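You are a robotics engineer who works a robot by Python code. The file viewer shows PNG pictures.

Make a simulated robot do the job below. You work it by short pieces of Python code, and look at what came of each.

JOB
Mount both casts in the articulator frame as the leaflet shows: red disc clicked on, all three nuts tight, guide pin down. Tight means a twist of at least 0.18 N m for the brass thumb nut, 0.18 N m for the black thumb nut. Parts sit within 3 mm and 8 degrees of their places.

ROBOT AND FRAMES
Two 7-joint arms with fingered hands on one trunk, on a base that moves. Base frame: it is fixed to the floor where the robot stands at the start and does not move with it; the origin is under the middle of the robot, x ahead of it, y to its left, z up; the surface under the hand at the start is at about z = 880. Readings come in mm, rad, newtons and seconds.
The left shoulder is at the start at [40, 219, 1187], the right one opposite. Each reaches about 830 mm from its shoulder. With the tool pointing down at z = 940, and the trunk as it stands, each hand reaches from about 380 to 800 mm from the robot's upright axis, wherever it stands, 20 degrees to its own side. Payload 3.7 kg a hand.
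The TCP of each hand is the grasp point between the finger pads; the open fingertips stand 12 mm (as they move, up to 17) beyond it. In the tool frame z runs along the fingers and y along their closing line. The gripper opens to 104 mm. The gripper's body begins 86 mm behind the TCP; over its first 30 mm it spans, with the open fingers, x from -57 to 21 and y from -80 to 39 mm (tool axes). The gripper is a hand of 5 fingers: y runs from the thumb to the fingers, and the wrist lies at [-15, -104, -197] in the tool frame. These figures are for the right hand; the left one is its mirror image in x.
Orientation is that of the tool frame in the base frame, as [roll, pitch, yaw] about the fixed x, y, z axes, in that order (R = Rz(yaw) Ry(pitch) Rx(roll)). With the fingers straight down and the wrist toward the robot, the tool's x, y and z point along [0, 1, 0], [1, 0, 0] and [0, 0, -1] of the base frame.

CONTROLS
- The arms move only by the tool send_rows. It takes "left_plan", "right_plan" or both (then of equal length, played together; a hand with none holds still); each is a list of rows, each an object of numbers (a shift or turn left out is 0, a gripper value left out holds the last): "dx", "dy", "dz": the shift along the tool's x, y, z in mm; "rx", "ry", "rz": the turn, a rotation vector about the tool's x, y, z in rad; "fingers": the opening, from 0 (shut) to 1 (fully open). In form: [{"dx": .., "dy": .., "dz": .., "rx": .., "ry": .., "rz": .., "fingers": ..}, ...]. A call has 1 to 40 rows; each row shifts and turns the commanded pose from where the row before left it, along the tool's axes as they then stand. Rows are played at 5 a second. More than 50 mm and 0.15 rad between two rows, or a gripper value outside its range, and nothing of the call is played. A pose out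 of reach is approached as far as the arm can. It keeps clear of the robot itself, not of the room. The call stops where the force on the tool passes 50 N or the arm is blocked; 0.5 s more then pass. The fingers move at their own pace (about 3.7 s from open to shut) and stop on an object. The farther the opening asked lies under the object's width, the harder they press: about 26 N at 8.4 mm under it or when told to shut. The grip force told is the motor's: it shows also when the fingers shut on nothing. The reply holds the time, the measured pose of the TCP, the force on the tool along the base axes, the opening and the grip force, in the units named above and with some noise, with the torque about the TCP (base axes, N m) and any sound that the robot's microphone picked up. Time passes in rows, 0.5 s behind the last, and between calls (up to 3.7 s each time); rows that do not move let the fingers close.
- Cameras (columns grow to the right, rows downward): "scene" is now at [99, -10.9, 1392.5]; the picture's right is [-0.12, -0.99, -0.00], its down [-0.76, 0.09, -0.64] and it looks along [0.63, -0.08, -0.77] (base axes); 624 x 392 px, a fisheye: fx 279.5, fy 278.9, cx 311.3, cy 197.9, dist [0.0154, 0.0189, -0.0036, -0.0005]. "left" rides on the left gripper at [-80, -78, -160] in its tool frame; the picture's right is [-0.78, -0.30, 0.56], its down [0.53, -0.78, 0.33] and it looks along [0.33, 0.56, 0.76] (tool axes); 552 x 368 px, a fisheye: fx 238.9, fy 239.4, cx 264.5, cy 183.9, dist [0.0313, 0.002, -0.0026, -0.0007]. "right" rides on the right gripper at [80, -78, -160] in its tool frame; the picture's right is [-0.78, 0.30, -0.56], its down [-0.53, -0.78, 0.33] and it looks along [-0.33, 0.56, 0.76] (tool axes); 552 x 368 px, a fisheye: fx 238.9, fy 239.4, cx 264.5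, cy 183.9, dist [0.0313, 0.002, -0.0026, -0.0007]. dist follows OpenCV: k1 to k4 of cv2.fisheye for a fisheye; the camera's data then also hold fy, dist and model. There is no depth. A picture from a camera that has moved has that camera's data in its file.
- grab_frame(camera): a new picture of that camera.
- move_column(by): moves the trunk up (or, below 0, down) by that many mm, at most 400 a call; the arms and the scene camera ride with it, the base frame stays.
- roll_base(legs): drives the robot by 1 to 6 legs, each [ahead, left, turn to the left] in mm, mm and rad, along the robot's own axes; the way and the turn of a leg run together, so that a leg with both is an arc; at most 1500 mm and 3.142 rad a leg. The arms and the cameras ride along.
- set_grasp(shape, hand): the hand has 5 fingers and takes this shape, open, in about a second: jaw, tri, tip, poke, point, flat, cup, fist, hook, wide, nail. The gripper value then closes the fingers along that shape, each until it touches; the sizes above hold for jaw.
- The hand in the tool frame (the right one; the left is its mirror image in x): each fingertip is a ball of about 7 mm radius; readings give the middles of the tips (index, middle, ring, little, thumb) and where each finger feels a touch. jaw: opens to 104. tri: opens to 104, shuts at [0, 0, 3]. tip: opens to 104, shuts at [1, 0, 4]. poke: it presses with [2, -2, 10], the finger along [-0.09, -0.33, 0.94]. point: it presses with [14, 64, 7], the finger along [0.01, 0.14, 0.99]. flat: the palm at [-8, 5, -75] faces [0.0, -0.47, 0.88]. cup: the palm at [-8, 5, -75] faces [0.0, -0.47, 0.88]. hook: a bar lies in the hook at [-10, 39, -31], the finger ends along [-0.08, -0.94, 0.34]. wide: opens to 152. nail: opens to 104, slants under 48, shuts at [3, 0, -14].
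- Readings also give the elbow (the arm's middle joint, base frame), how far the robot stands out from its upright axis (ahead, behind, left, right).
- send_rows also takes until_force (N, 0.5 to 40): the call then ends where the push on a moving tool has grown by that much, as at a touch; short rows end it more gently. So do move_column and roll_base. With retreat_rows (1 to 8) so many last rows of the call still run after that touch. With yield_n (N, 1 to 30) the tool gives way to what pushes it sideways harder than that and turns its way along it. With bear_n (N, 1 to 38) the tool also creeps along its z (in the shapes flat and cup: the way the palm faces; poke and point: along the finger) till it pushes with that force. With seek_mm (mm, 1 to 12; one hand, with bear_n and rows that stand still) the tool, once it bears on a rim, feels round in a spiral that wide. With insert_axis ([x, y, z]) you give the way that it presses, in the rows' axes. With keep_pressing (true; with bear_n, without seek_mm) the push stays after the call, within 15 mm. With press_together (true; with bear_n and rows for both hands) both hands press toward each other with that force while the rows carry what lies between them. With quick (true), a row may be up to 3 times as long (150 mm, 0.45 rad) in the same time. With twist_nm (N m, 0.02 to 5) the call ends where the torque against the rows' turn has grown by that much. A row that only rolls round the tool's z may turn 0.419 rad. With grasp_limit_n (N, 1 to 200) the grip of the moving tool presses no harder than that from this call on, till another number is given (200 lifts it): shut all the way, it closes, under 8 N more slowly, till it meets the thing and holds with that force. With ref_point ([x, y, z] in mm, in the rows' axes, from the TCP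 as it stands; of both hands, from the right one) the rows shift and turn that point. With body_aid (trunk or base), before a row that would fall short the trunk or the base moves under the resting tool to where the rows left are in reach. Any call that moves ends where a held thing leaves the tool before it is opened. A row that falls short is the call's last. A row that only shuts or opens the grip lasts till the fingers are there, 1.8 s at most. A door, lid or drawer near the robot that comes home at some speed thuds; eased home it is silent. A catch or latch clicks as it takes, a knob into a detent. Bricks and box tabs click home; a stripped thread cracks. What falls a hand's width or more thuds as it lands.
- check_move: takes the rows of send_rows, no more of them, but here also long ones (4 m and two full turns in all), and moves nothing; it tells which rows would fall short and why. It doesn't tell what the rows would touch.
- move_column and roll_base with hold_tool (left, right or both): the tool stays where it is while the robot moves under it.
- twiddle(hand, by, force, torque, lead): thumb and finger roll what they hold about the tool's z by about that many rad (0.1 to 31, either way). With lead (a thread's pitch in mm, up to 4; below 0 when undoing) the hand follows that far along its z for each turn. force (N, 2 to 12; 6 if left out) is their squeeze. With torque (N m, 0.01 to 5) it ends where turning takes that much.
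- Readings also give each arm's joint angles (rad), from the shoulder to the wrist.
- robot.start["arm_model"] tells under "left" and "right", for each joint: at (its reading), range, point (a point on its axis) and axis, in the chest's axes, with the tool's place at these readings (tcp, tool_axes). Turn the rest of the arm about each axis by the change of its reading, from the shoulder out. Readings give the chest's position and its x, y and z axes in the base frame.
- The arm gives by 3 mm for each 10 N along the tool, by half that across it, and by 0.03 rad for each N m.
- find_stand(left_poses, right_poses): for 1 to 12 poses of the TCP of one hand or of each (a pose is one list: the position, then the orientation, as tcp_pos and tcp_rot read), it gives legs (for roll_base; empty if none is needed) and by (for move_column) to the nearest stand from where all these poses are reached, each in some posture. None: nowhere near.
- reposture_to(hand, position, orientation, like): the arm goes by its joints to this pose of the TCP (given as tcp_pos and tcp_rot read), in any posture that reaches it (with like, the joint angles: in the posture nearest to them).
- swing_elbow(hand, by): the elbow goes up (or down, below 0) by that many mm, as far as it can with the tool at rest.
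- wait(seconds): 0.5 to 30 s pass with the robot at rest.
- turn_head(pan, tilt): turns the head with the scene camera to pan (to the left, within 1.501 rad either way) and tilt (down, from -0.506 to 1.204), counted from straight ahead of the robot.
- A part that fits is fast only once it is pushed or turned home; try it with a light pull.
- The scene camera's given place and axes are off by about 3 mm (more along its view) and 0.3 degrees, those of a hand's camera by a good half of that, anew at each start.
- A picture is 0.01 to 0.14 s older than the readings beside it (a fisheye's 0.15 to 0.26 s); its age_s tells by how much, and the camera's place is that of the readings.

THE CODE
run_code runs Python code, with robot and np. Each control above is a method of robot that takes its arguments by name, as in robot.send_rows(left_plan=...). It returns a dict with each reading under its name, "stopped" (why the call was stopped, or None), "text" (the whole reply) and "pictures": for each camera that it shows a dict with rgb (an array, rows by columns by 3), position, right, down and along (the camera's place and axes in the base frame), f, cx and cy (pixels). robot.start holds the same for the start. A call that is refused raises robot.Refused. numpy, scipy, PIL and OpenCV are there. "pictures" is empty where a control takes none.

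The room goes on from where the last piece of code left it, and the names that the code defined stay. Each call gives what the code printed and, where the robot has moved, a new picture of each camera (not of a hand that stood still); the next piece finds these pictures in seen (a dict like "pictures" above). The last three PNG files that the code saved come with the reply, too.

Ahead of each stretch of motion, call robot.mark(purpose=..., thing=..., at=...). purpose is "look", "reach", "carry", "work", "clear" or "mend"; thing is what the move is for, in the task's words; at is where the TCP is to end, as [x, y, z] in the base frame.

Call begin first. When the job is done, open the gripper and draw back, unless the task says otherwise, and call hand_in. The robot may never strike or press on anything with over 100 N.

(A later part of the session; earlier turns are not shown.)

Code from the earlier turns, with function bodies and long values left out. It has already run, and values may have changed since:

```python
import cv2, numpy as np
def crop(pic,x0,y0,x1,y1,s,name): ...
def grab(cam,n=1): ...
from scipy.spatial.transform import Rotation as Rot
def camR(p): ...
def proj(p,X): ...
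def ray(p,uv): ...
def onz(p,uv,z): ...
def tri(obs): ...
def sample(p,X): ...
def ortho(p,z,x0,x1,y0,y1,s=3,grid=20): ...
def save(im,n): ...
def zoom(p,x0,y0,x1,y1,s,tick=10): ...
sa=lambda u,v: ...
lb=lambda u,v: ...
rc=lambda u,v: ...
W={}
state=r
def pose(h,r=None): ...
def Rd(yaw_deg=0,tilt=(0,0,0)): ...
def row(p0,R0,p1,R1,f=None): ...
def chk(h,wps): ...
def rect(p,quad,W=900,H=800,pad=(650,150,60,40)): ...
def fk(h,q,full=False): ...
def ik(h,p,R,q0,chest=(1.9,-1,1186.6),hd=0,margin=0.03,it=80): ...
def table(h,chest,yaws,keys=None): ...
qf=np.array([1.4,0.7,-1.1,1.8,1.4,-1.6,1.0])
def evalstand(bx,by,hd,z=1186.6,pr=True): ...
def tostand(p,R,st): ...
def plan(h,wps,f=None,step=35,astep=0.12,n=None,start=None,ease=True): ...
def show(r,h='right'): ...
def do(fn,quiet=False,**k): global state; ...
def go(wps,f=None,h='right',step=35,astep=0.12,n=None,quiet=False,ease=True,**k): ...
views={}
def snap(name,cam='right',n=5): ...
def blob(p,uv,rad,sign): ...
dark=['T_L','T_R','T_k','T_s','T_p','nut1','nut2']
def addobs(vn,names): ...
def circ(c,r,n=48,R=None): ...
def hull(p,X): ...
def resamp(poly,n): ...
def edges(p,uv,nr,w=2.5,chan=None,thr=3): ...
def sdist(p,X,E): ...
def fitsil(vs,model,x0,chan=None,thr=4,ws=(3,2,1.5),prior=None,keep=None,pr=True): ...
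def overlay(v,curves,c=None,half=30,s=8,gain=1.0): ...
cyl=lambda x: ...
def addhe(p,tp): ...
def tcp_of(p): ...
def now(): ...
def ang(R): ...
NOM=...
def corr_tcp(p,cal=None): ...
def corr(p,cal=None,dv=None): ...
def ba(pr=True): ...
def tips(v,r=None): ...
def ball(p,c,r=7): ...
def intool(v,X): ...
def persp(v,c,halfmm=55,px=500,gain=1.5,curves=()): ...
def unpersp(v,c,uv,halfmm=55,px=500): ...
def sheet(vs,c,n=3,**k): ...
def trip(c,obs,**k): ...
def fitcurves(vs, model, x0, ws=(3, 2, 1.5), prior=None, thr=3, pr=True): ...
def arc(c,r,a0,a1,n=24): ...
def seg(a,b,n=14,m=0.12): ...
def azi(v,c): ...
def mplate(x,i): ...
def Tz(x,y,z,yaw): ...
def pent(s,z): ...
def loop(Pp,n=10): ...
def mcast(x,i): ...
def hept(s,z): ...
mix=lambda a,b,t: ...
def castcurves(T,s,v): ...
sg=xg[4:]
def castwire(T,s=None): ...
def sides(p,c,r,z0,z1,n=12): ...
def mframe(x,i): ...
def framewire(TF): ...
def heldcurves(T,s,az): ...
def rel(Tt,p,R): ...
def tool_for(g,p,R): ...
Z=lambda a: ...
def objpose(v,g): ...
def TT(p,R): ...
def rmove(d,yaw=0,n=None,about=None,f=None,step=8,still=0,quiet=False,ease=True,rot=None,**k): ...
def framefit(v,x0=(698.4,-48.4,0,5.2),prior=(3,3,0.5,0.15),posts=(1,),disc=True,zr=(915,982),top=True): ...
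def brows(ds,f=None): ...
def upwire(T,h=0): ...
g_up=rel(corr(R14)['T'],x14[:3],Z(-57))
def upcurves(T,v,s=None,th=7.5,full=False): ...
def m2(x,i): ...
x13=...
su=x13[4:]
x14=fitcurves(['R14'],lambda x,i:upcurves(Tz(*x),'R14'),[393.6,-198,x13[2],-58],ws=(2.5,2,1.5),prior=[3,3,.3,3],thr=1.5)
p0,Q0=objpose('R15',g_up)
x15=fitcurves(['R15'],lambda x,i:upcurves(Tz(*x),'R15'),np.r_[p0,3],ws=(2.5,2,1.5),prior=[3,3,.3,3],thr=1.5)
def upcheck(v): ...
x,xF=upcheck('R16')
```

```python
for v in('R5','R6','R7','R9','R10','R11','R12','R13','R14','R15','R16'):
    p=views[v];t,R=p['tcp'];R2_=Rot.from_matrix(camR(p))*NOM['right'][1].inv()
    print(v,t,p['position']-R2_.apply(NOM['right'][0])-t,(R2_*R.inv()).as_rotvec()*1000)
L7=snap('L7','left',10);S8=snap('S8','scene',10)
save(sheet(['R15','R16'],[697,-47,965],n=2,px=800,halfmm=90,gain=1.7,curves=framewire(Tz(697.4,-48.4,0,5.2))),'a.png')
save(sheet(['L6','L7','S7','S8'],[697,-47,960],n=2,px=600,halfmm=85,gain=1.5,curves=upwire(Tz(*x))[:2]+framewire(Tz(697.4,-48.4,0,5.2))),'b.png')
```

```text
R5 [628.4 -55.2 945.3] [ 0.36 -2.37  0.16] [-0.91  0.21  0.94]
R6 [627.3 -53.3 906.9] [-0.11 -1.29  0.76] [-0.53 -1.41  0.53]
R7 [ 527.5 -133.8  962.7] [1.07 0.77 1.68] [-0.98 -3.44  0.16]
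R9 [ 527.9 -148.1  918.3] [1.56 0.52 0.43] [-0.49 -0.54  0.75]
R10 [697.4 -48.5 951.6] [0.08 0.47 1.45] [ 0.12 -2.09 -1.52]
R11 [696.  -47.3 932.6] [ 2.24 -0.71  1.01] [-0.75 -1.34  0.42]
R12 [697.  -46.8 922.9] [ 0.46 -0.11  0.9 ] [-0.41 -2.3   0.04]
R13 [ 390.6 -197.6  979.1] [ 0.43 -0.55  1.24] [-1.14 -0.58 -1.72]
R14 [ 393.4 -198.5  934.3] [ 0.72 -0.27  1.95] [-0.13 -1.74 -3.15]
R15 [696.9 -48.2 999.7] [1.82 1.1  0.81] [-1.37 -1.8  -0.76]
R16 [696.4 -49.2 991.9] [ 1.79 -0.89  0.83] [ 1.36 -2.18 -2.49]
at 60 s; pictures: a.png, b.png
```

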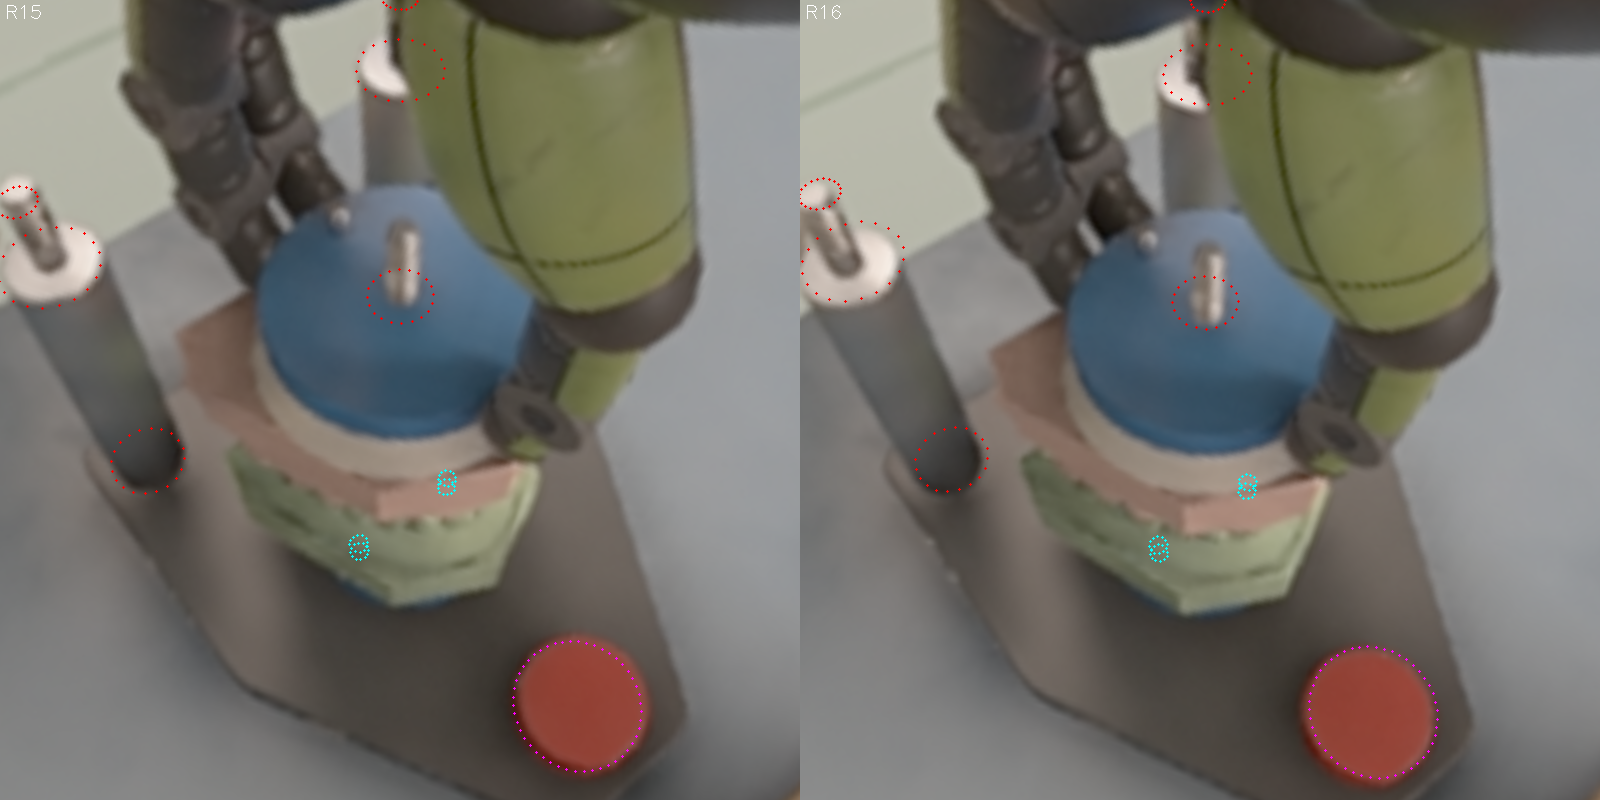

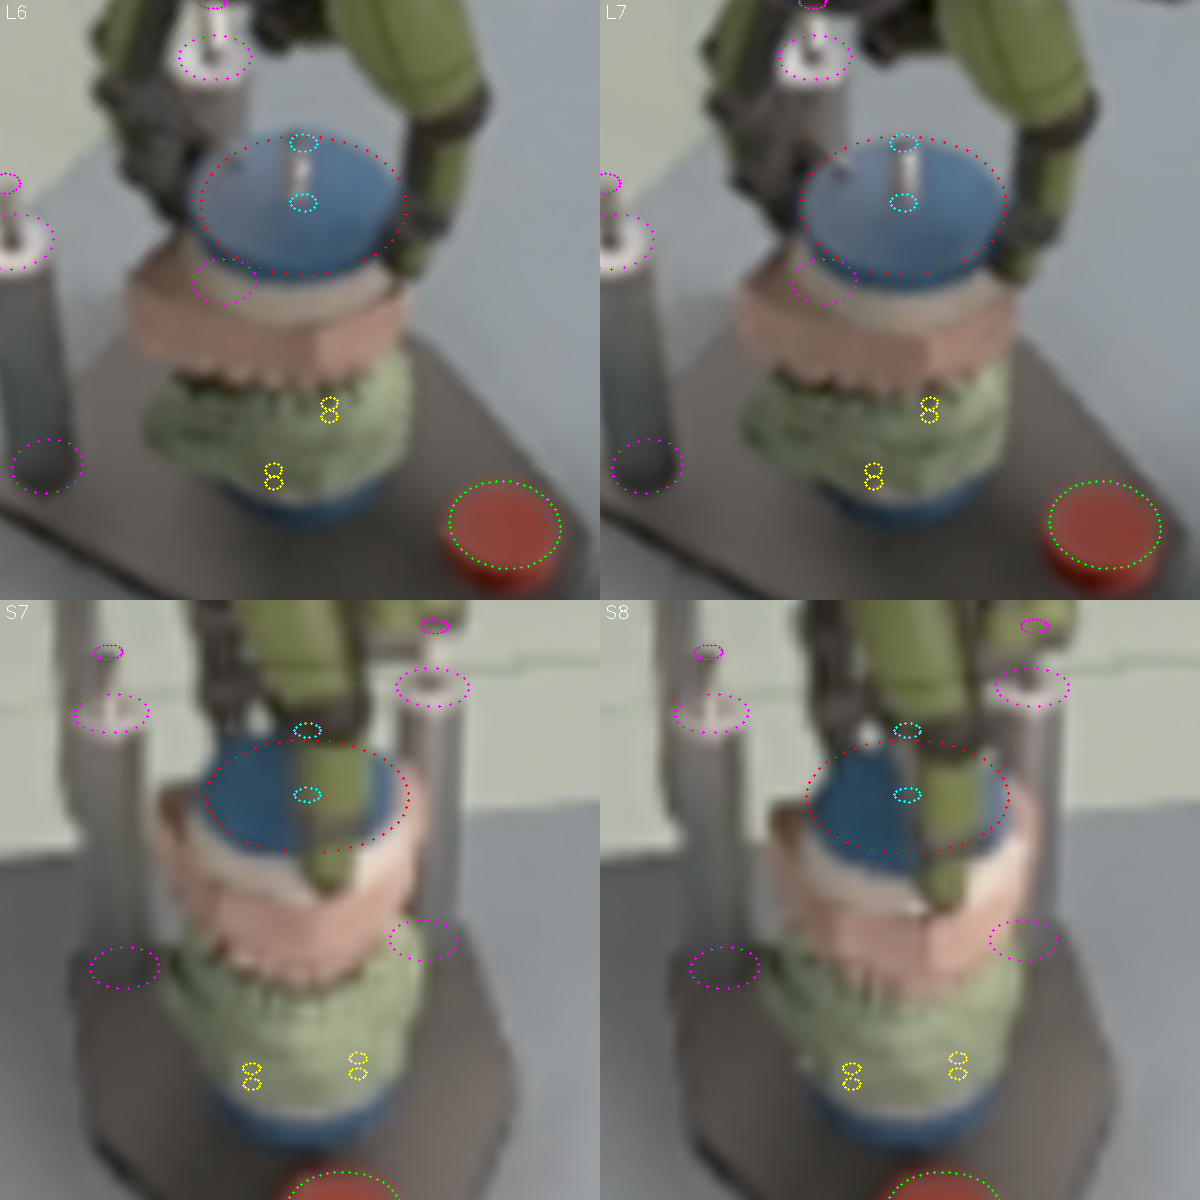

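```python
rows=brows([[0.3,0.8,-1.2],[0.1,0.6,-1.2]]+[[0,0,-1.3]]*9);rows[0]['rz']=0.008
do('send_rows',right_plan=rows,until_force=4)
```

```text
time: 62.0
right_tcp_pos: [696.1, -46.6, 986.1]
right_tcp_rot: [-3.137, -0.004, 1.791]
right_wrist_force: [-0.1, 0.1, 0.9]
right_torque: [-0.01, -0.01, -0.01]
right_opening: 45.3
right_grasp_force: 20.3
right_shape: tri
right_fingertips: [[9.4, 31.3, 4.1], [-9.3, 31.5, 4.2], [-24.7, -5.4, -64.8], [-37.0, -5.2, -70.5], [0.2, -32.4, 3.2]]
right_touch: [[8.4, 26.3, 3.6], [-6.8, 26.6, 3.7], -, -, [-0.6, -26.5, 3.6]]
right_joint angles: [1.653, 0.169, -1.765, 0.86, -1.728, 0.922, -2.559]
right_elbow: [355.6, -250.0, 1207.9]
right joints allow a turn about the tool's z of: [0.873, -0.175]
chest position: [4.4, 2.2, 1183.6]
stopped in row 9 (right hand): the force on the tool changed by as much as was asked; the commanded pose now lies on the row's line, as far along as the tool got
at 62 s; pictures: scene, right
```

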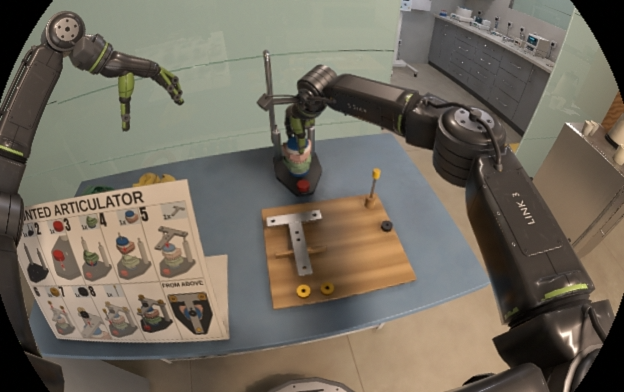

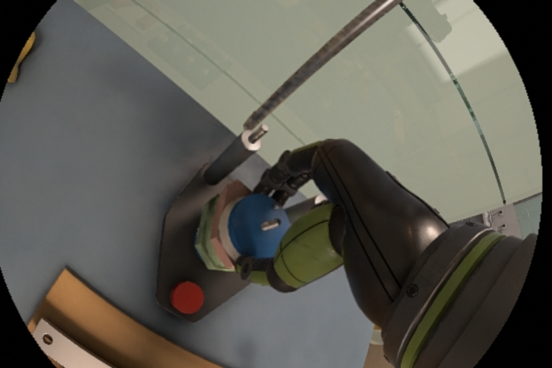

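```python
x,xF=upcheck('R17')
L8=snap('L8','left',10);S9=snap('S9','scene',10)
save(sheet(['L8','S9'],[697,-47,950],n=2,px=700,halfmm=75,gain=1.5),'b.png')
```

```text
fit [697.12 -46.43 989.88   5.01] n [59] med [0.09]
fit [697.68 -46.54   1.38   5.17] n [68] med [0.08]
need [ 0.56 -0.11] 0.15486856858462783 plate over shoulder 0.2935971478658417
at 62 s; pictures: b.png
```

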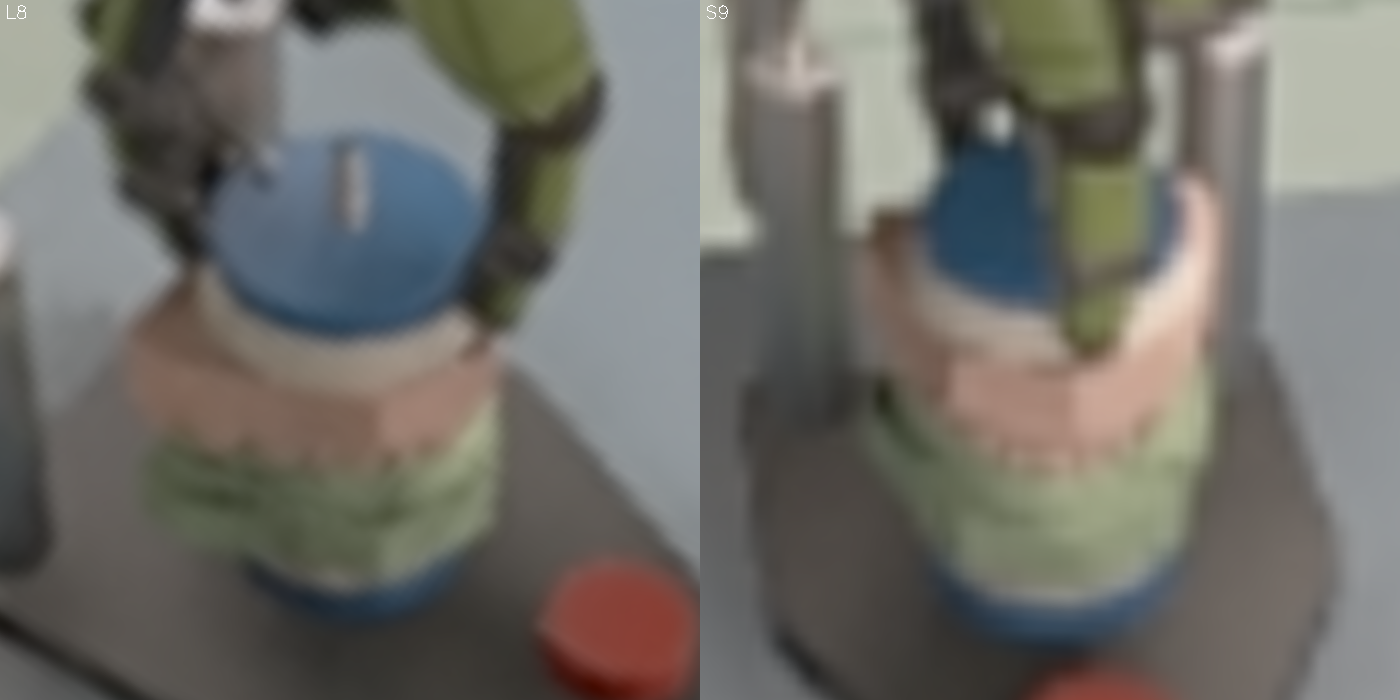

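```python
robot.mark(purpose='work',thing='upper cast',at=[696.5,-47,985])
do('send_rows',True,right_plan=brows([[0.3,0,-1.3]]*3+[[0,0,0]]*2));print(pose('right')[0],state['right_wrist_force'],state.get('heard'))
robot.mark(purpose='clear',thing='upper cast',at=[690,-50,1040])
do('send_rows',right_plan=brows([[0,0,3.5]])+[{'fingers':72/104}])
```

```text
[698.2 -46.9 985. ] [-1.4, 0.3, 5.2] None
time: 64.6
right_tcp_pos: [698.5, -47.7, 985.4]
right_tcp_rot: [-3.137, -0.004, 1.791]
right_wrist_force: [0.2, 0.6, -0.2]
right_torque: [-0.01, 0.04, 0.01]
right_opening: 72.6
right_grasp_force: 0.0
right_shape: tri
right_fingertips: [[8.4, 44.0, 4.0], [-8.5, 42.8, 3.5], [-24.6, -5.4, -57.9], [-37.0, -7.8, -64.9], [0.0, -45.0, 3.6]]
right_joint angles: [1.651, 0.168, -1.763, 0.852, -1.724, 0.922, -2.566]
right_elbow: [354.8, -253.6, 1207.6]
right joints allow a turn about the tool's z of: [0.873, -0.175]
chest position: [4.6, 2.2, 1182.9]
at 65 s; pictures: scene, right
```

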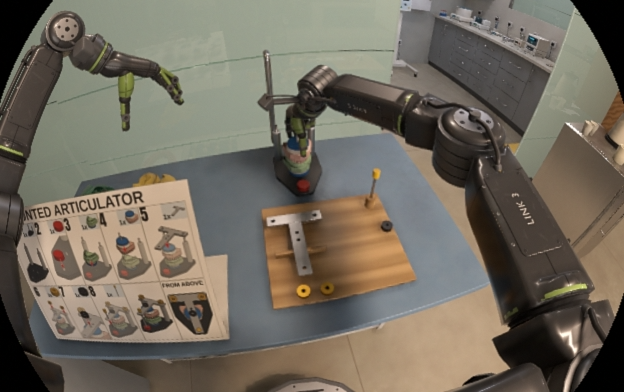

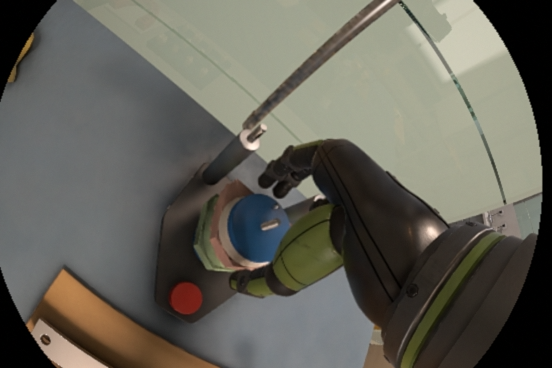

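```python
x,xF=upcheck('R18')
for k in dark:print(k,W[k])
save(sheet(['R2c','R9','R14'],[450,-25,905],n=3,px=560,halfmm=90,gain=1.5),'a.png')
save(sheet(['R2c','R14','R13','L2','S0','L0'],[337,-47,897],n=3,px=500,halfmm=45,gain=1.5),'b.png')
```

```text
fit [699.06 -47.08 989.67   4.97] n [61] med [0.11]
fit [698.48 -46.41   1.31   5.21] n [68] med [0.11]
need [-0.58  0.66] 0.23745592779884905 plate over shoulder 0.16211784889121716
T_L [510.84  26.59 909.35]
T_R [518.14 -68.82 909.51]
T_k [472.45 -24.33 909.71]
T_s [452.52 -25.81 909.79]
T_p [382.83 -31.24 909.62]
nut1 [336.78 -24.48 902.32]
nut2 [337.51 -70.26 902.01]
at 65 s; pictures: a.png, b.png
```

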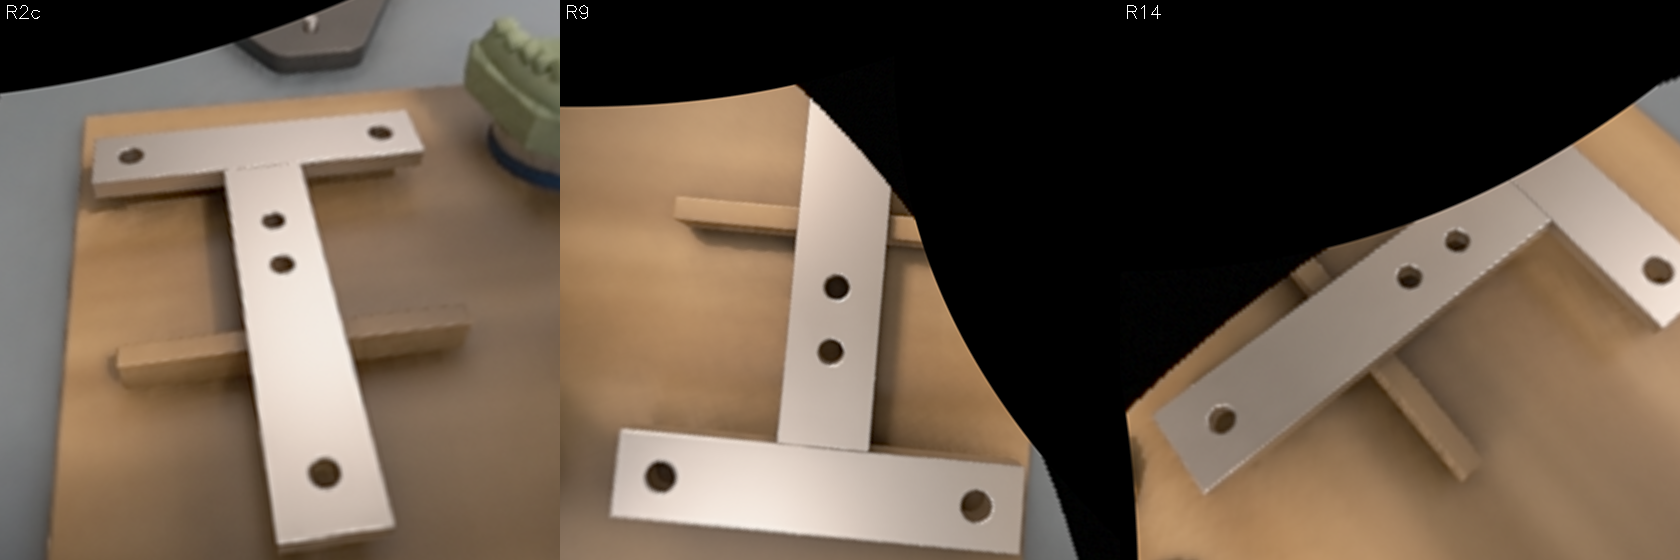

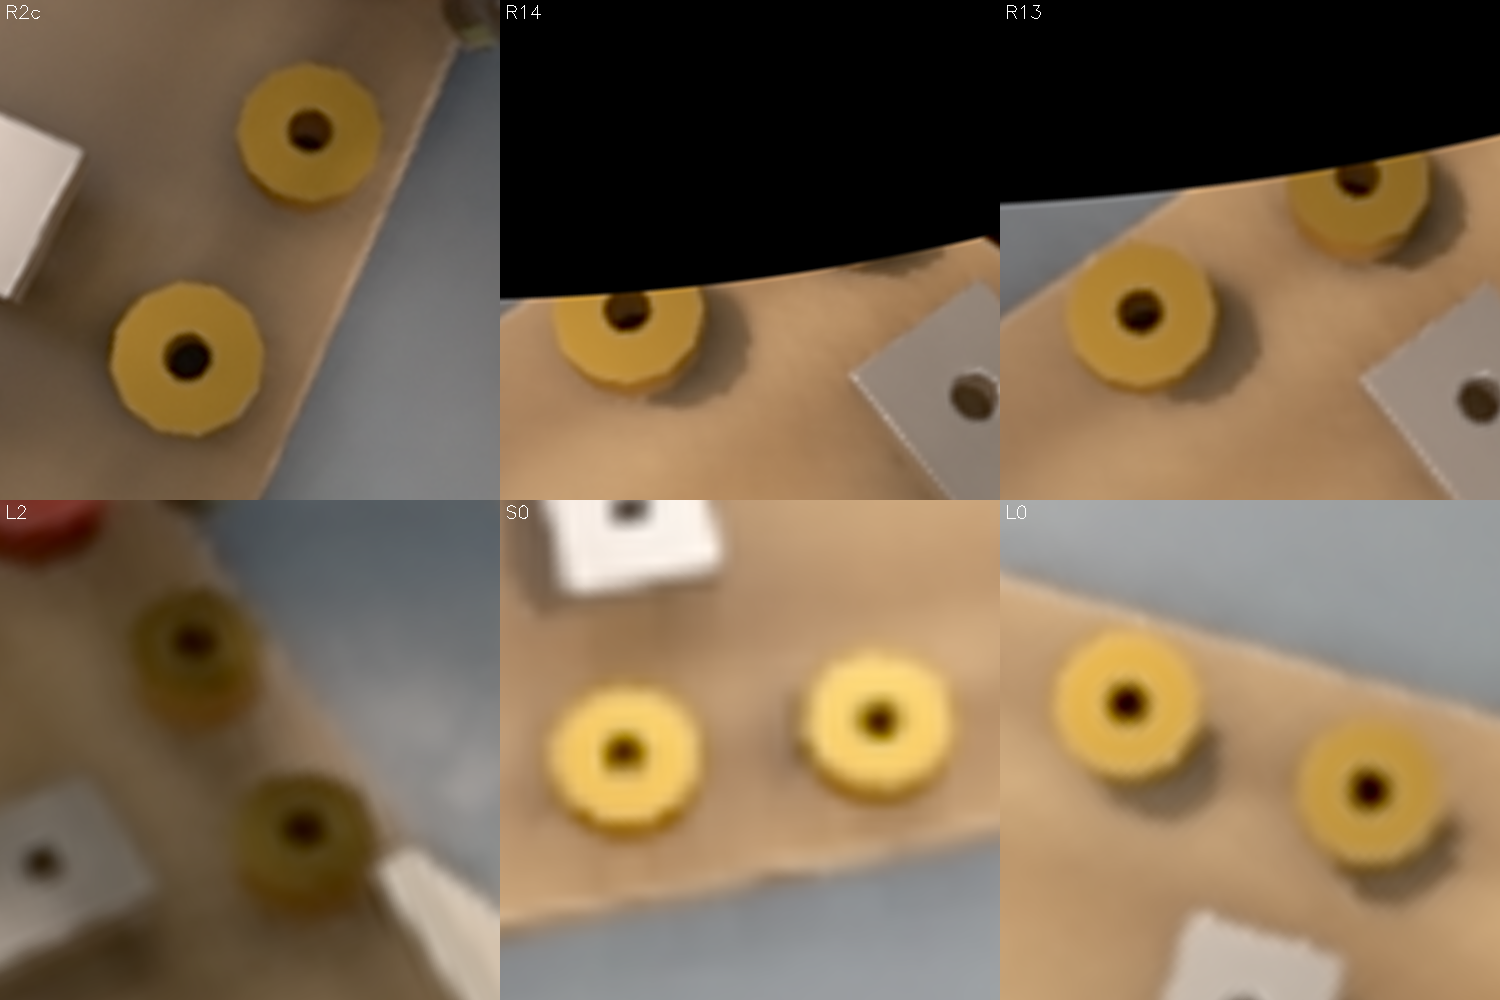

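```python
def tab(st,items):
    print(st)
    for k,p,ys in items:
        o=[]
        for y in ys:
            q0=qf.copy();q0[6]=np.clip(1.5-np.radians(y)*1.15,-2.8,2.8)
            q,e=ik('right',p,Rd(y),q0,(st[0],st[1],1184),np.radians(st[2]))
            o.append('%d:'%y+('X%d'%e if e>1.5 else '%.2f/%.1f/%.1f'%(q[3],q[5],q[6])))
        print(' ',k,'  '.join(o))
items=[('T',[483,-23,910],[94]),('Tp',[729,-45,1030],[95]),('Tp',[729,-45,995],[95]),('nut1',[337,-24,900],[-30,0,30,60,90,110]),('nut2',[337,-70,900],[-30,0,30,60,90,110]),('pL',[755,6,1010],[-40,-20,0,20,40,60]),('pR',[764,-90,1010],[-40,-20,0,20,40,60]),('blk',[473,-230,900],[-60,-30,0,30,60,90]),('pin',[547,-209,1000],[-30,0,30,60]),('pinhi',[627,-54,1115],[-30,0,30,60])]
for st in((55,-70,20),(55,-110,20),(40,-110,28)):tab(st,items)
```

```text
(55, -70, 20)
  T 94:1.96/-1.1/-0.3
  Tp 95:0.51/-1.5/-1.2
  Tp 95:0.53/-1.5/-1.2
  nut1 -30:X15  0:2.44/-2.0/2.6  30:X20  60:X21  90:2.45/-1.2/0.3  110:2.33/-1.2/-0.2
  nut2 -30:X22  0:X23  30:X52  60:X45  90:X9  110:2.40/-1.1/-0.3
  pL -40:0.58/-1.6/1.5  -20:0.90/-1.5/1.3  0:1.05/-1.4/1.0  20:1.08/-1.2/0.6  40:1.01/-1.2/0.2  60:0.81/-1.2/-0.4
  pR -40:0.97/-1.7/1.6  -20:1.16/-1.5/1.3  0:1.24/-1.4/1.0  20:1.23/-1.2/0.5  40:1.13/-1.2/0.0  60:0.91/-1.2/-0.5
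  blk -60:2.31/-2.0/2.7  -30:2.47/-1.9/2.1  0:X12  30:2.46/-0.9/1.0  60:2.29/-0.6/0.0  90:2.09/-0.9/-0.9
  pin -30:2.25/-1.9/1.9  0:2.32/-1.6/1.3  30:2.25/-1.2/0.7  60:2.07/-1.0/-0.1
  pinhi -30:1.58/-2.0/1.8  0:1.73/-1.8/1.3  30:1.74/-1.5/0.7  60:1.59/-1.5/0.1
(55, -110, 20)
  T 94:1.89/-1.1/-0.3
  Tp 95:0.30/-1.5/-1.2
  Tp 95:0.34/-1.5/-1.2
  nut1 -30:X6  0:2.30/-1.9/2.5  30:2.45/-1.9/1.7  60:2.47/-1.5/1.0  90:2.36/-1.2/0.3  110:2.24/-1.2/-0.2
  nut2 -30:X17  0:2.46/-2.0/2.6  30:X24  60:X25  90:2.46/-1.2/0.3  110:2.34/-1.2/-0.2
  pL -40:X6  -20:0.69/-1.5/1.3  0:0.89/-1.3/1.0  20:0.95/-1.2/0.6  40:0.88/-1.1/0.2  60:0.66/-1.2/-0.4
  pR -40:0.82/-1.6/1.6  -20:1.05/-1.5/1.3  0:1.16/-1.4/1.0  20:1.16/-1.2/0.6  40:1.07/-1.2/0.1  60:0.86/-1.2/-0.5
  blk -60:2.25/-2.0/2.8  -30:2.42/-1.9/2.2  0:X6  30:2.46/-1.0/1.1  60:2.31/-0.7/0.2  90:2.11/-0.9/-0.7
  pin -30:2.20/-2.0/2.0  0:2.29/-1.6/1.4  30:2.25/-1.3/0.8  60:2.08/-1.1/0.0
  pinhi -30:1.46/-2.0/1.8  0:1.64/-1.8/1.3  30:1.67/-1.5/0.8  60:1.54/-1.4/0.1
(40, -110, 28)
  T 94:1.96/-1.1/-0.2
  Tp 95:0.59/-1.5/-1.1
  Tp 95:0.62/-1.5/-1.1
  nut1 -30:X17  0:2.37/-2.0/2.6  30:X7  60:X13  90:2.43/-1.2/0.4  110:2.31/-1.1/-0.1
  nut2 -30:X26  0:X9  30:X41  60:X41  90:X8  110:2.40/-1.1/-0.2
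  pL -40:0.51/-1.6/1.6  -20:0.87/-1.5/1.4  0:1.04/-1.4/1.1  20:1.08/-1.3/0.7  40:1.02/-1.2/0.2  60:0.83/-1.2/-0.3
  pR -40:0.97/-1.7/1.6  -20:1.16/-1.5/1.3  0:1.26/-1.4/1.0  20:1.26/-1.2/0.6  40:1.17/-1.2/0.1  60:0.97/-1.2/-0.4
  blk -60:2.31/-2.0/2.8  -30:2.48/-1.9/2.3  0:X18  30:X3  60:2.34/-0.6/0.2  90:2.14/-0.7/-0.8
  pin -30:2.26/-2.0/2.0  0:2.35/-1.6/1.4  30:2.29/-1.2/0.8  60:2.12/-1.0/0.0
  pinhi -30:1.56/-2.0/1.8  0:1.72/-1.8/1.3  30:1.74/-1.6/0.8  60:1.61/-1.5/0.1
at 65 s; pictures: none, as the robot has not moved
```

```python
robot.mark(purpose='clear',thing='upper cast',at=[560,-150,1110])
p,R=pose('right')
do('send_rows',right_plan=plan('right',[(p+[-2,0,55],R),([560,-150,1110],Rd(12))],step=30))
q0=np.array(state['right_joint angles']);ch=np.array(state['chest position'])
qq=qf.copy();qq[6]=-0.1
q1,e=ik('right',[430,-125,1085],Rd(74),qq,ch);print(q1,e)
for t in np.linspace(0,1,9):
    tp,Rm,Js=fk('right',q0+(q1-q0)*t,True)
    print((tp+ch).round(),'cam',(tp+ch+Rm@[80,-78,-160]).round(),'wrist',(Js[5][0]+ch).round(),'elb',(Js[3][0]+ch).round())
```

```text
time: 67.8
right_tcp_pos: [560.0, -150.9, 1109.4]
right_tcp_rot: [3.14, 0.001, 1.779]
right_wrist_force: [-0.7, 0.4, 0.4]
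right_torque: [0.03, -0.02, -0.03]
right_opening: 72.6
right_grasp_force: 0.0
right_shape: tri
right_fingertips: [[8.4, 44.0, 4.0], [-8.5, 42.8, 3.5], [-24.9, -7.7, -55.7], [-36.5, -8.5, -61.6], [0.0, -45.0, 3.6]]
right_joint angles: [1.963, 0.726, -1.716, 1.693, -1.728, 1.185, -2.32]
right_elbow: [273.6, -417.2, 1276.4]
right joints allow a turn about the tool's z of: [2.269, -0.349]
chest position: [2.8, -0.5, 1184.0]
[ 1.31  0.81 -0.9   1.9   1.71 -1.46 -0.23] 0.004927963662343366
[ 556. -150. 1112.] cam [ 462.  -88. 1271.] wrist [ 456. -187. 1309.] elb [ 273. -414. 1279.]
[ 505.  -25. 1156.] cam [ 462.  -85. 1336.] wrist [ 451. -184. 1304.] elb [ 277. -417. 1261.]
[ 482.   33. 1262.] cam [ 491. -125. 1375.] wrist [ 446. -184. 1300.] elb [ 280. -419. 1243.]
[ 512.   16. 1360.] cam [ 528. -179. 1356.] wrist [ 442. -187. 1296.] elb [ 281. -422. 1225.]
[ 577.  -46. 1390.] cam [ 540. -210. 1290.] wrist [ 437. -191. 1293.] elb [ 281. -425. 1207.]
[ 630. -105. 1333.] cam [ 509. -207. 1220.] wrist [ 432. -198. 1291.] elb [ 279. -428. 1190.]
[ 627. -130. 1226.] cam [ 445. -186. 1186.] wrist [ 427. -207. 1288.] elb [ 276. -431. 1172.]
[ 553. -127. 1129.] cam [ 377. -172. 1201.] wrist [ 421. -218. 1285.] elb [ 272. -434. 1155.]
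[ 430. -125. 1085.] cam [ 332. -178. 1245.] wrist [ 416. -230. 1282.] elb [ 266. -438. 1139.]
at 68 s; pictures: scene, right
```

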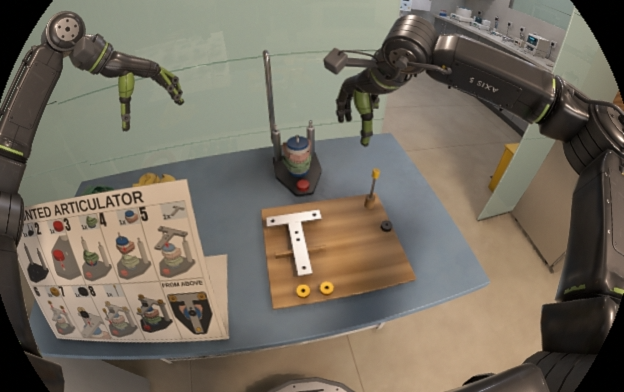

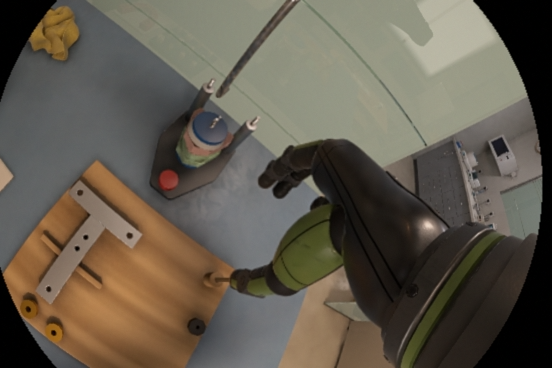

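```python
R19=snap('R19',n=10);R19['sig']=3;S10=snap('S10','scene',10);L9=snap('L9','left',10)
robot.mark(purpose='reach',thing='upper arm of the frame',at=[483,-23,910])
try:
    do('reposture_to',hand='right',position=[430.,-125.,1085.],orientation=[float(a) for a in Rd(74).as_euler('xyz')],like=[float(a) for a in q1])
except robot.Refused as ex:print('refused',ex)
```

```text
time: 73.3
right_tcp_pos: [428.8, -125.1, 1086.0]
right_tcp_rot: [-3.138, 0.001, 2.862]
right_wrist_force: [-0.6, 0.3, -1.4]
right_torque: [-0.01, 0.03, 0.02]
right_opening: 72.6
right_grasp_force: 0.1
right_shape: tri
right_fingertips: [[8.4, 44.0, 4.0], [-8.5, 42.8, 3.5], [-24.9, -7.7, -55.7], [-36.5, -8.5, -61.6], [0.0, -45.0, 3.6]]
right_joint angles: [1.304, 0.805, -0.874, 1.913, 1.702, -1.475, -0.22]
right_elbow: [263.8, -436.6, 1137.7]
chest position: [2.5, -0.6, 1183.8]
at 73 s; pictures: scene, right
```

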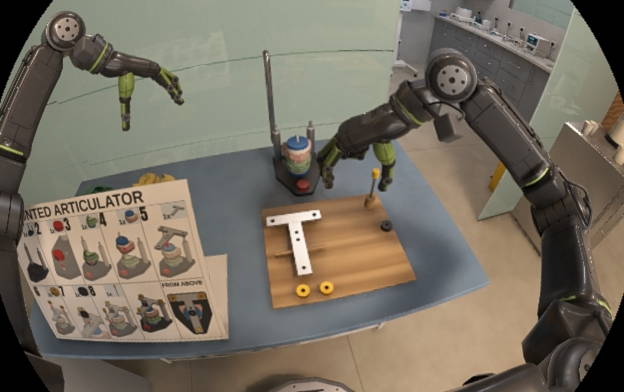

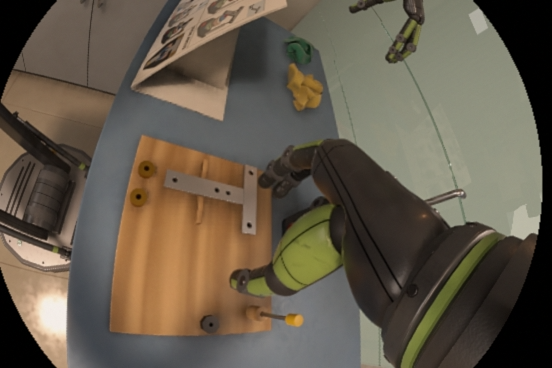

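```python
R20=snap('R20',n=5)
do('roll_base',True,legs=[[49,-77,0.35]]);print(state['text'])
do('turn_head',True,pan=-0.33,tilt=0.8)
```

```text
time: 75.0
left_tcp_pos: [522.5, 355.6, 1177.5]
left_tcp_rot: [3.137, 0.001, 1.051]
left_wrist_force: [0.4, 0.0, -0.6]
left_torque: [0.01, -0.02, -0.02]
left_opening: 103.7
left_grasp_force: 0.1
left_shape: jaw
left_fingertips: [[-5.8, 58.1, 3.2], [11.3, 58.5, 4.2], [27.6, 59.7, 0.5], [42.8, 56.6, -18.8], [0.0, -59.3, 2.6]]
left_joint angles: [1.641, 0.71, -0.99, 1.197, 1.625, -1.564, -0.353]
left_elbow: [191.8, 421.5, 1214.2]
right_tcp_pos: [506.4, -35.4, 1084.6]
right_tcp_rot: [-3.139, 0.004, -3.069]
right_wrist_force: [0.4, -0.5, 0.4]
right_torque: [0.01, 0.02, 0.02]
right_opening: 72.6
right_grasp_force: 0.0
right_shape: tri
right_fingertips: [[8.4, 44.0, 4.0], [-8.5, 42.8, 3.5], [-24.9, -7.7, -55.7], [-36.5, -8.5, -61.6], [0.0, -45.0, 3.6]]
right_joint angles: [1.306, 0.805, -0.874, 1.915, 1.702, -1.475, -0.218]
right_elbow: [463.2, -384.1, 1135.0]
trunk travel left (down, up): [-421.0, 50.0]
robot x, y, heading: [61.5, -66.2, 0.355]
stands out: [658.0, 328.0, 489.0, 514.0]
chest position: [63.3, -64.4, 1184.6]
chest axes: [[0.9388, 0.3445, -0.0021], [-0.3445, 0.9388, -0.0009], [0.0016, 0.0016, 1.0]]
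head pan, tilt: [-0.12, 0.801]
at 76 s; pictures: scene, right, left
```

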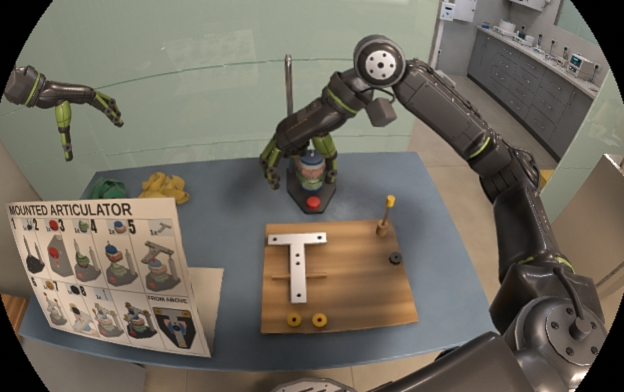

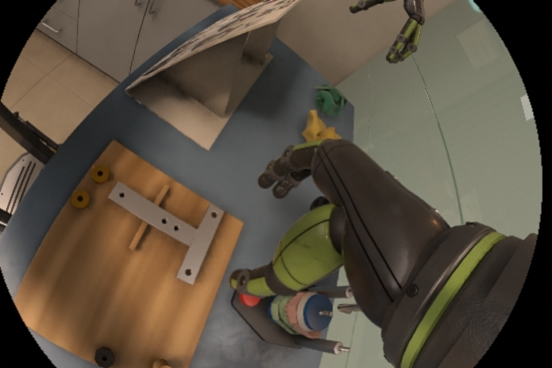

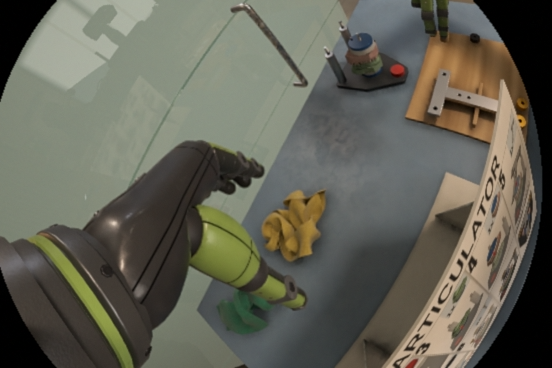

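```python
S11=snap('S11','scene',10);R21=snap('R21',n=6);R21['sig']=3
save(rect(S11,[(9,219),(172,217),(203,351),(50,330)],1400,800,(40,150,60,40)),'a.png')
TT0=Tz(452.5,-25.8,0,4.4)
gT=TT0([31,0,911.0]);RT=Rd(94.4)
print(gT,chk('right',[(gT+[0,0,35],RT),(gT,RT),([560,-40,1040],RT),([729,-45,1035],Rd(95.2)),([732,-45,992],Rd(95.2))])['text'])
robot.mark(purpose='reach',thing='upper arm of the frame',at=[float(a) for a in gT])
do('send_rows',right_plan=plan('right',[(gT+[0,0,32],RT)],f=46/104,step=24)+[{},{}])
```

```text
[483.41 -23.42 911.  ] every row is in reach
right fingertips at the last pose, as now bent (base frame): [[721.0, -2.0, 989.0], [739.0, -1.0, 989.0], [759.0, -49.0, 1049.0], [770.0, -49.0, 1055.0], [738.0, -88.0, 990.0]]
time: 78.2
right_tcp_pos: [484.7, -23.9, 944.3]
right_tcp_rot: [-3.139, 0.002, -3.069]
right_wrist_force: [-0.2, 1.0, 0.4]
right_mean force: [0.51, -0.07, -0.25]
right_torque: [-0.04, 0.01, 0.02]
right_opening: 45.5
right_grasp_force: 0.0
right_shape: tri
right_fingertips: [[9.6, 29.8, 4.0], [-8.5, 30.5, 4.5], [-25.2, -7.3, -55.5], [-37.1, -8.2, -62.6], [-0.2, -30.8, 3.0]]
right_joint angles: [0.99, 0.838, -0.99, 2.028, 1.435, -1.216, -0.262]
right_elbow: [435.8, -401.9, 1069.5]
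right joints allow a turn about the tool's z of: [2.793, -2.967]
chest position: [64.5, -65.8, 1183.6]
at 78 s; pictures: scene, right, a.png
```

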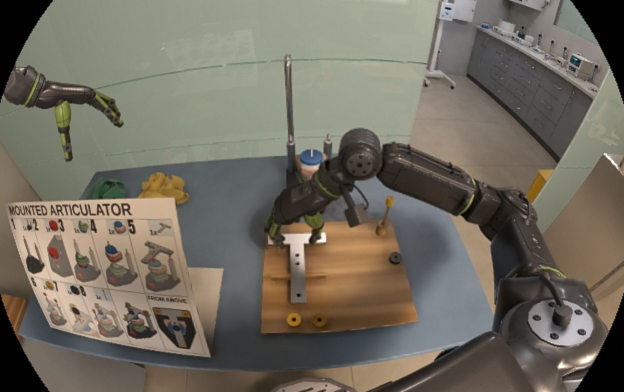

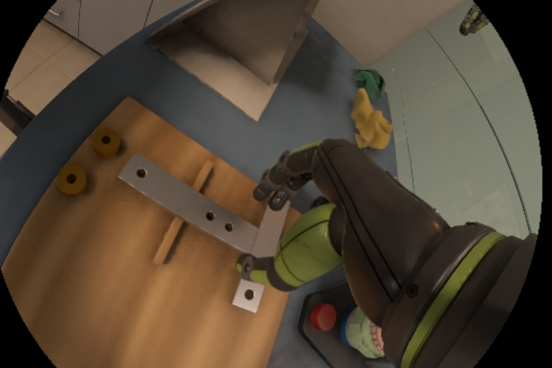

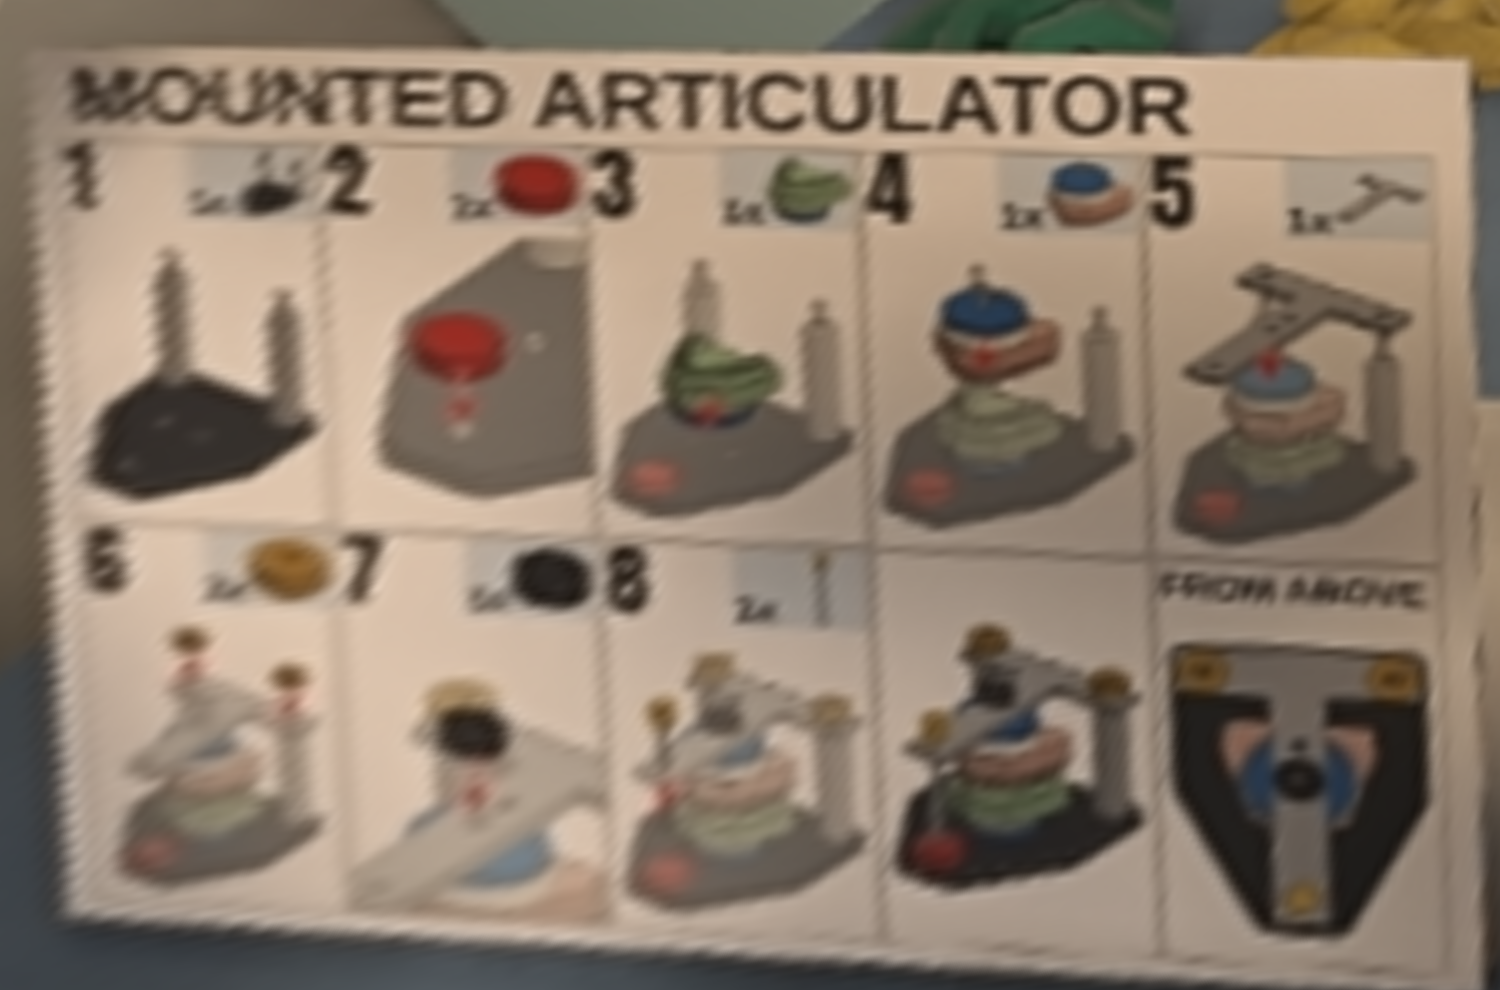

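```python
R22=snap('R22',n=8);R22['sig']=3
TH={'T_L':[62,48,0],'T_R':[62,-48,0],'T_k':[20,0,0],'T_s':[0,0,0],'T_p':[-70,0,0]}
TO=np.array([[76,62,0],[48,62,0],[48,14,0],[-85,14,0],[-85,-14,0],[48,-14,0],[48,-62,0],[76,-62,0.]])
def twire(T):return [T(np.vstack([circ(c,4.2,12) for c in TH.values()])),T(loop(TO,14)),T(loop(TO-[0,0,8],14))]
save(sheet(['R22'],[455,-25,910],n=1,px=1100,halfmm=95,gain=1.4,curves=twire(Tz(452.5,-25.8,909.7,4.4))+[tips('R22')]),'a.png')
```

```text
at 78 s; pictures: a.png
```

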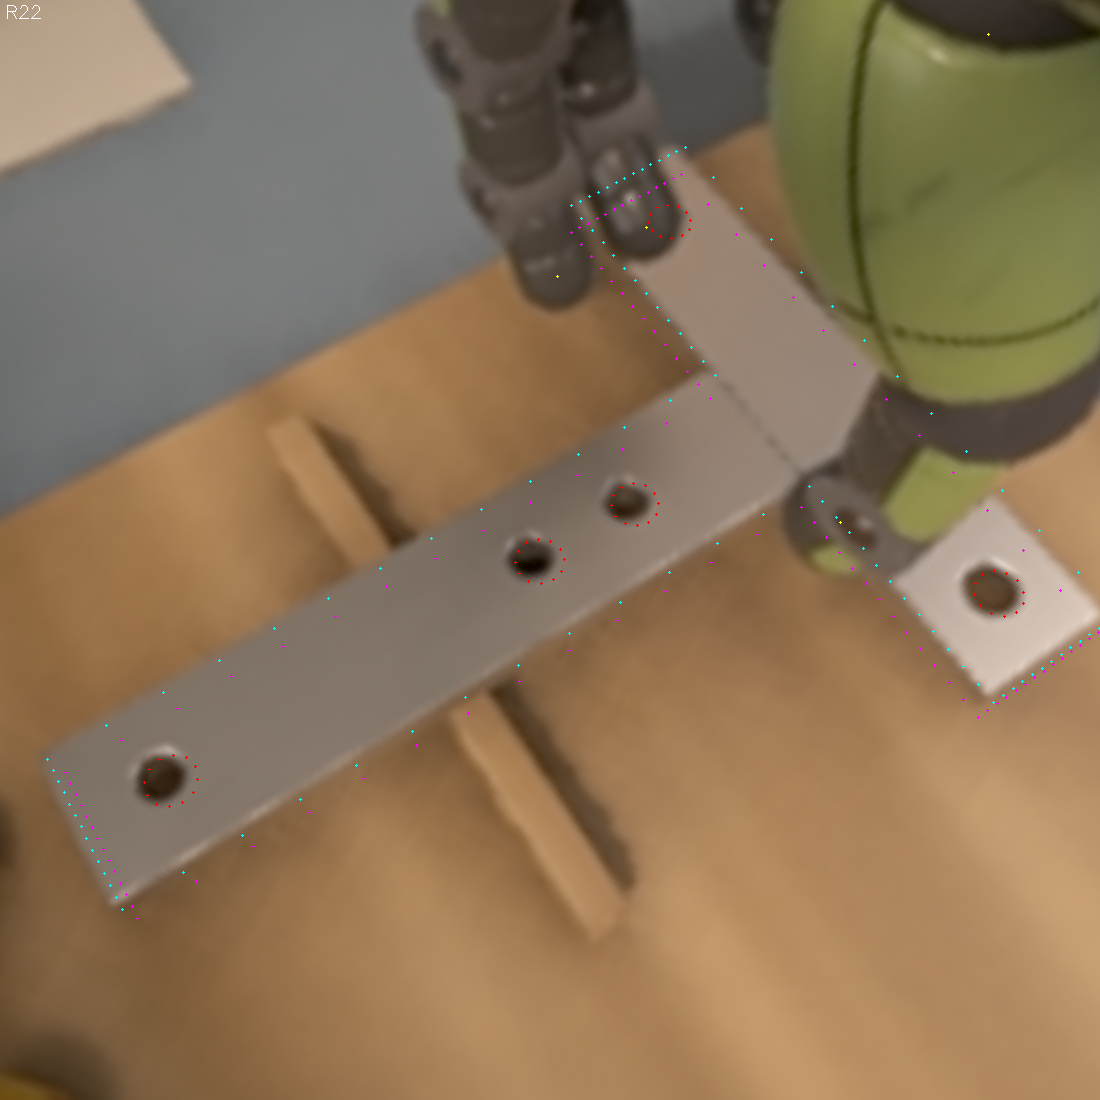

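```python
gT=np.array([482.7,-22.7,910.8])
do('send_rows',True,right_plan=plan('right',[(gT,RT)],f=40/104,step=8)+[{}]);print(pose('right')[0])
do('send_rows',right_plan=[{'fingers':8/104},{},{}],grasp_limit_n=22)
```

```text
[483.1 -22.1 910.2]
time: 81.4
right_tcp_pos: [483.1, -22.3, 910.0]
right_tcp_rot: [3.137, 0.002, -3.062]
right_wrist_force: [-0.5, -0.4, -1.0]
right_mean force: [-0.23, 0.09, 0.21]
right_torque: [-0.01, -0.02, -0.03]
right_opening: 20.6
right_grasp_force: 21.6
right_shape: tri
right_fingertips: [[9.2, 18.3, 4.0], [-8.3, 17.4, 4.1], [-24.5, -6.5, -61.4], [-35.6, -6.4, -68.3], [-0.5, -19.0, 2.7]]
right_touch: [[8.5, 13.1, 4.0], [-7.7, 14.5, 4.0], -, -, [0.1, -15.8, 3.3]]
right_joint angles: [0.918, 0.838, -1.016, 2.007, 1.386, -1.15, -0.309]
right_elbow: [429.3, -406.8, 1056.8]
right joints allow a turn about the tool's z of: [1.571, -2.967]
chest position: [64.6, -65.7, 1183.6]
at 81 s; pictures: scene, right
```

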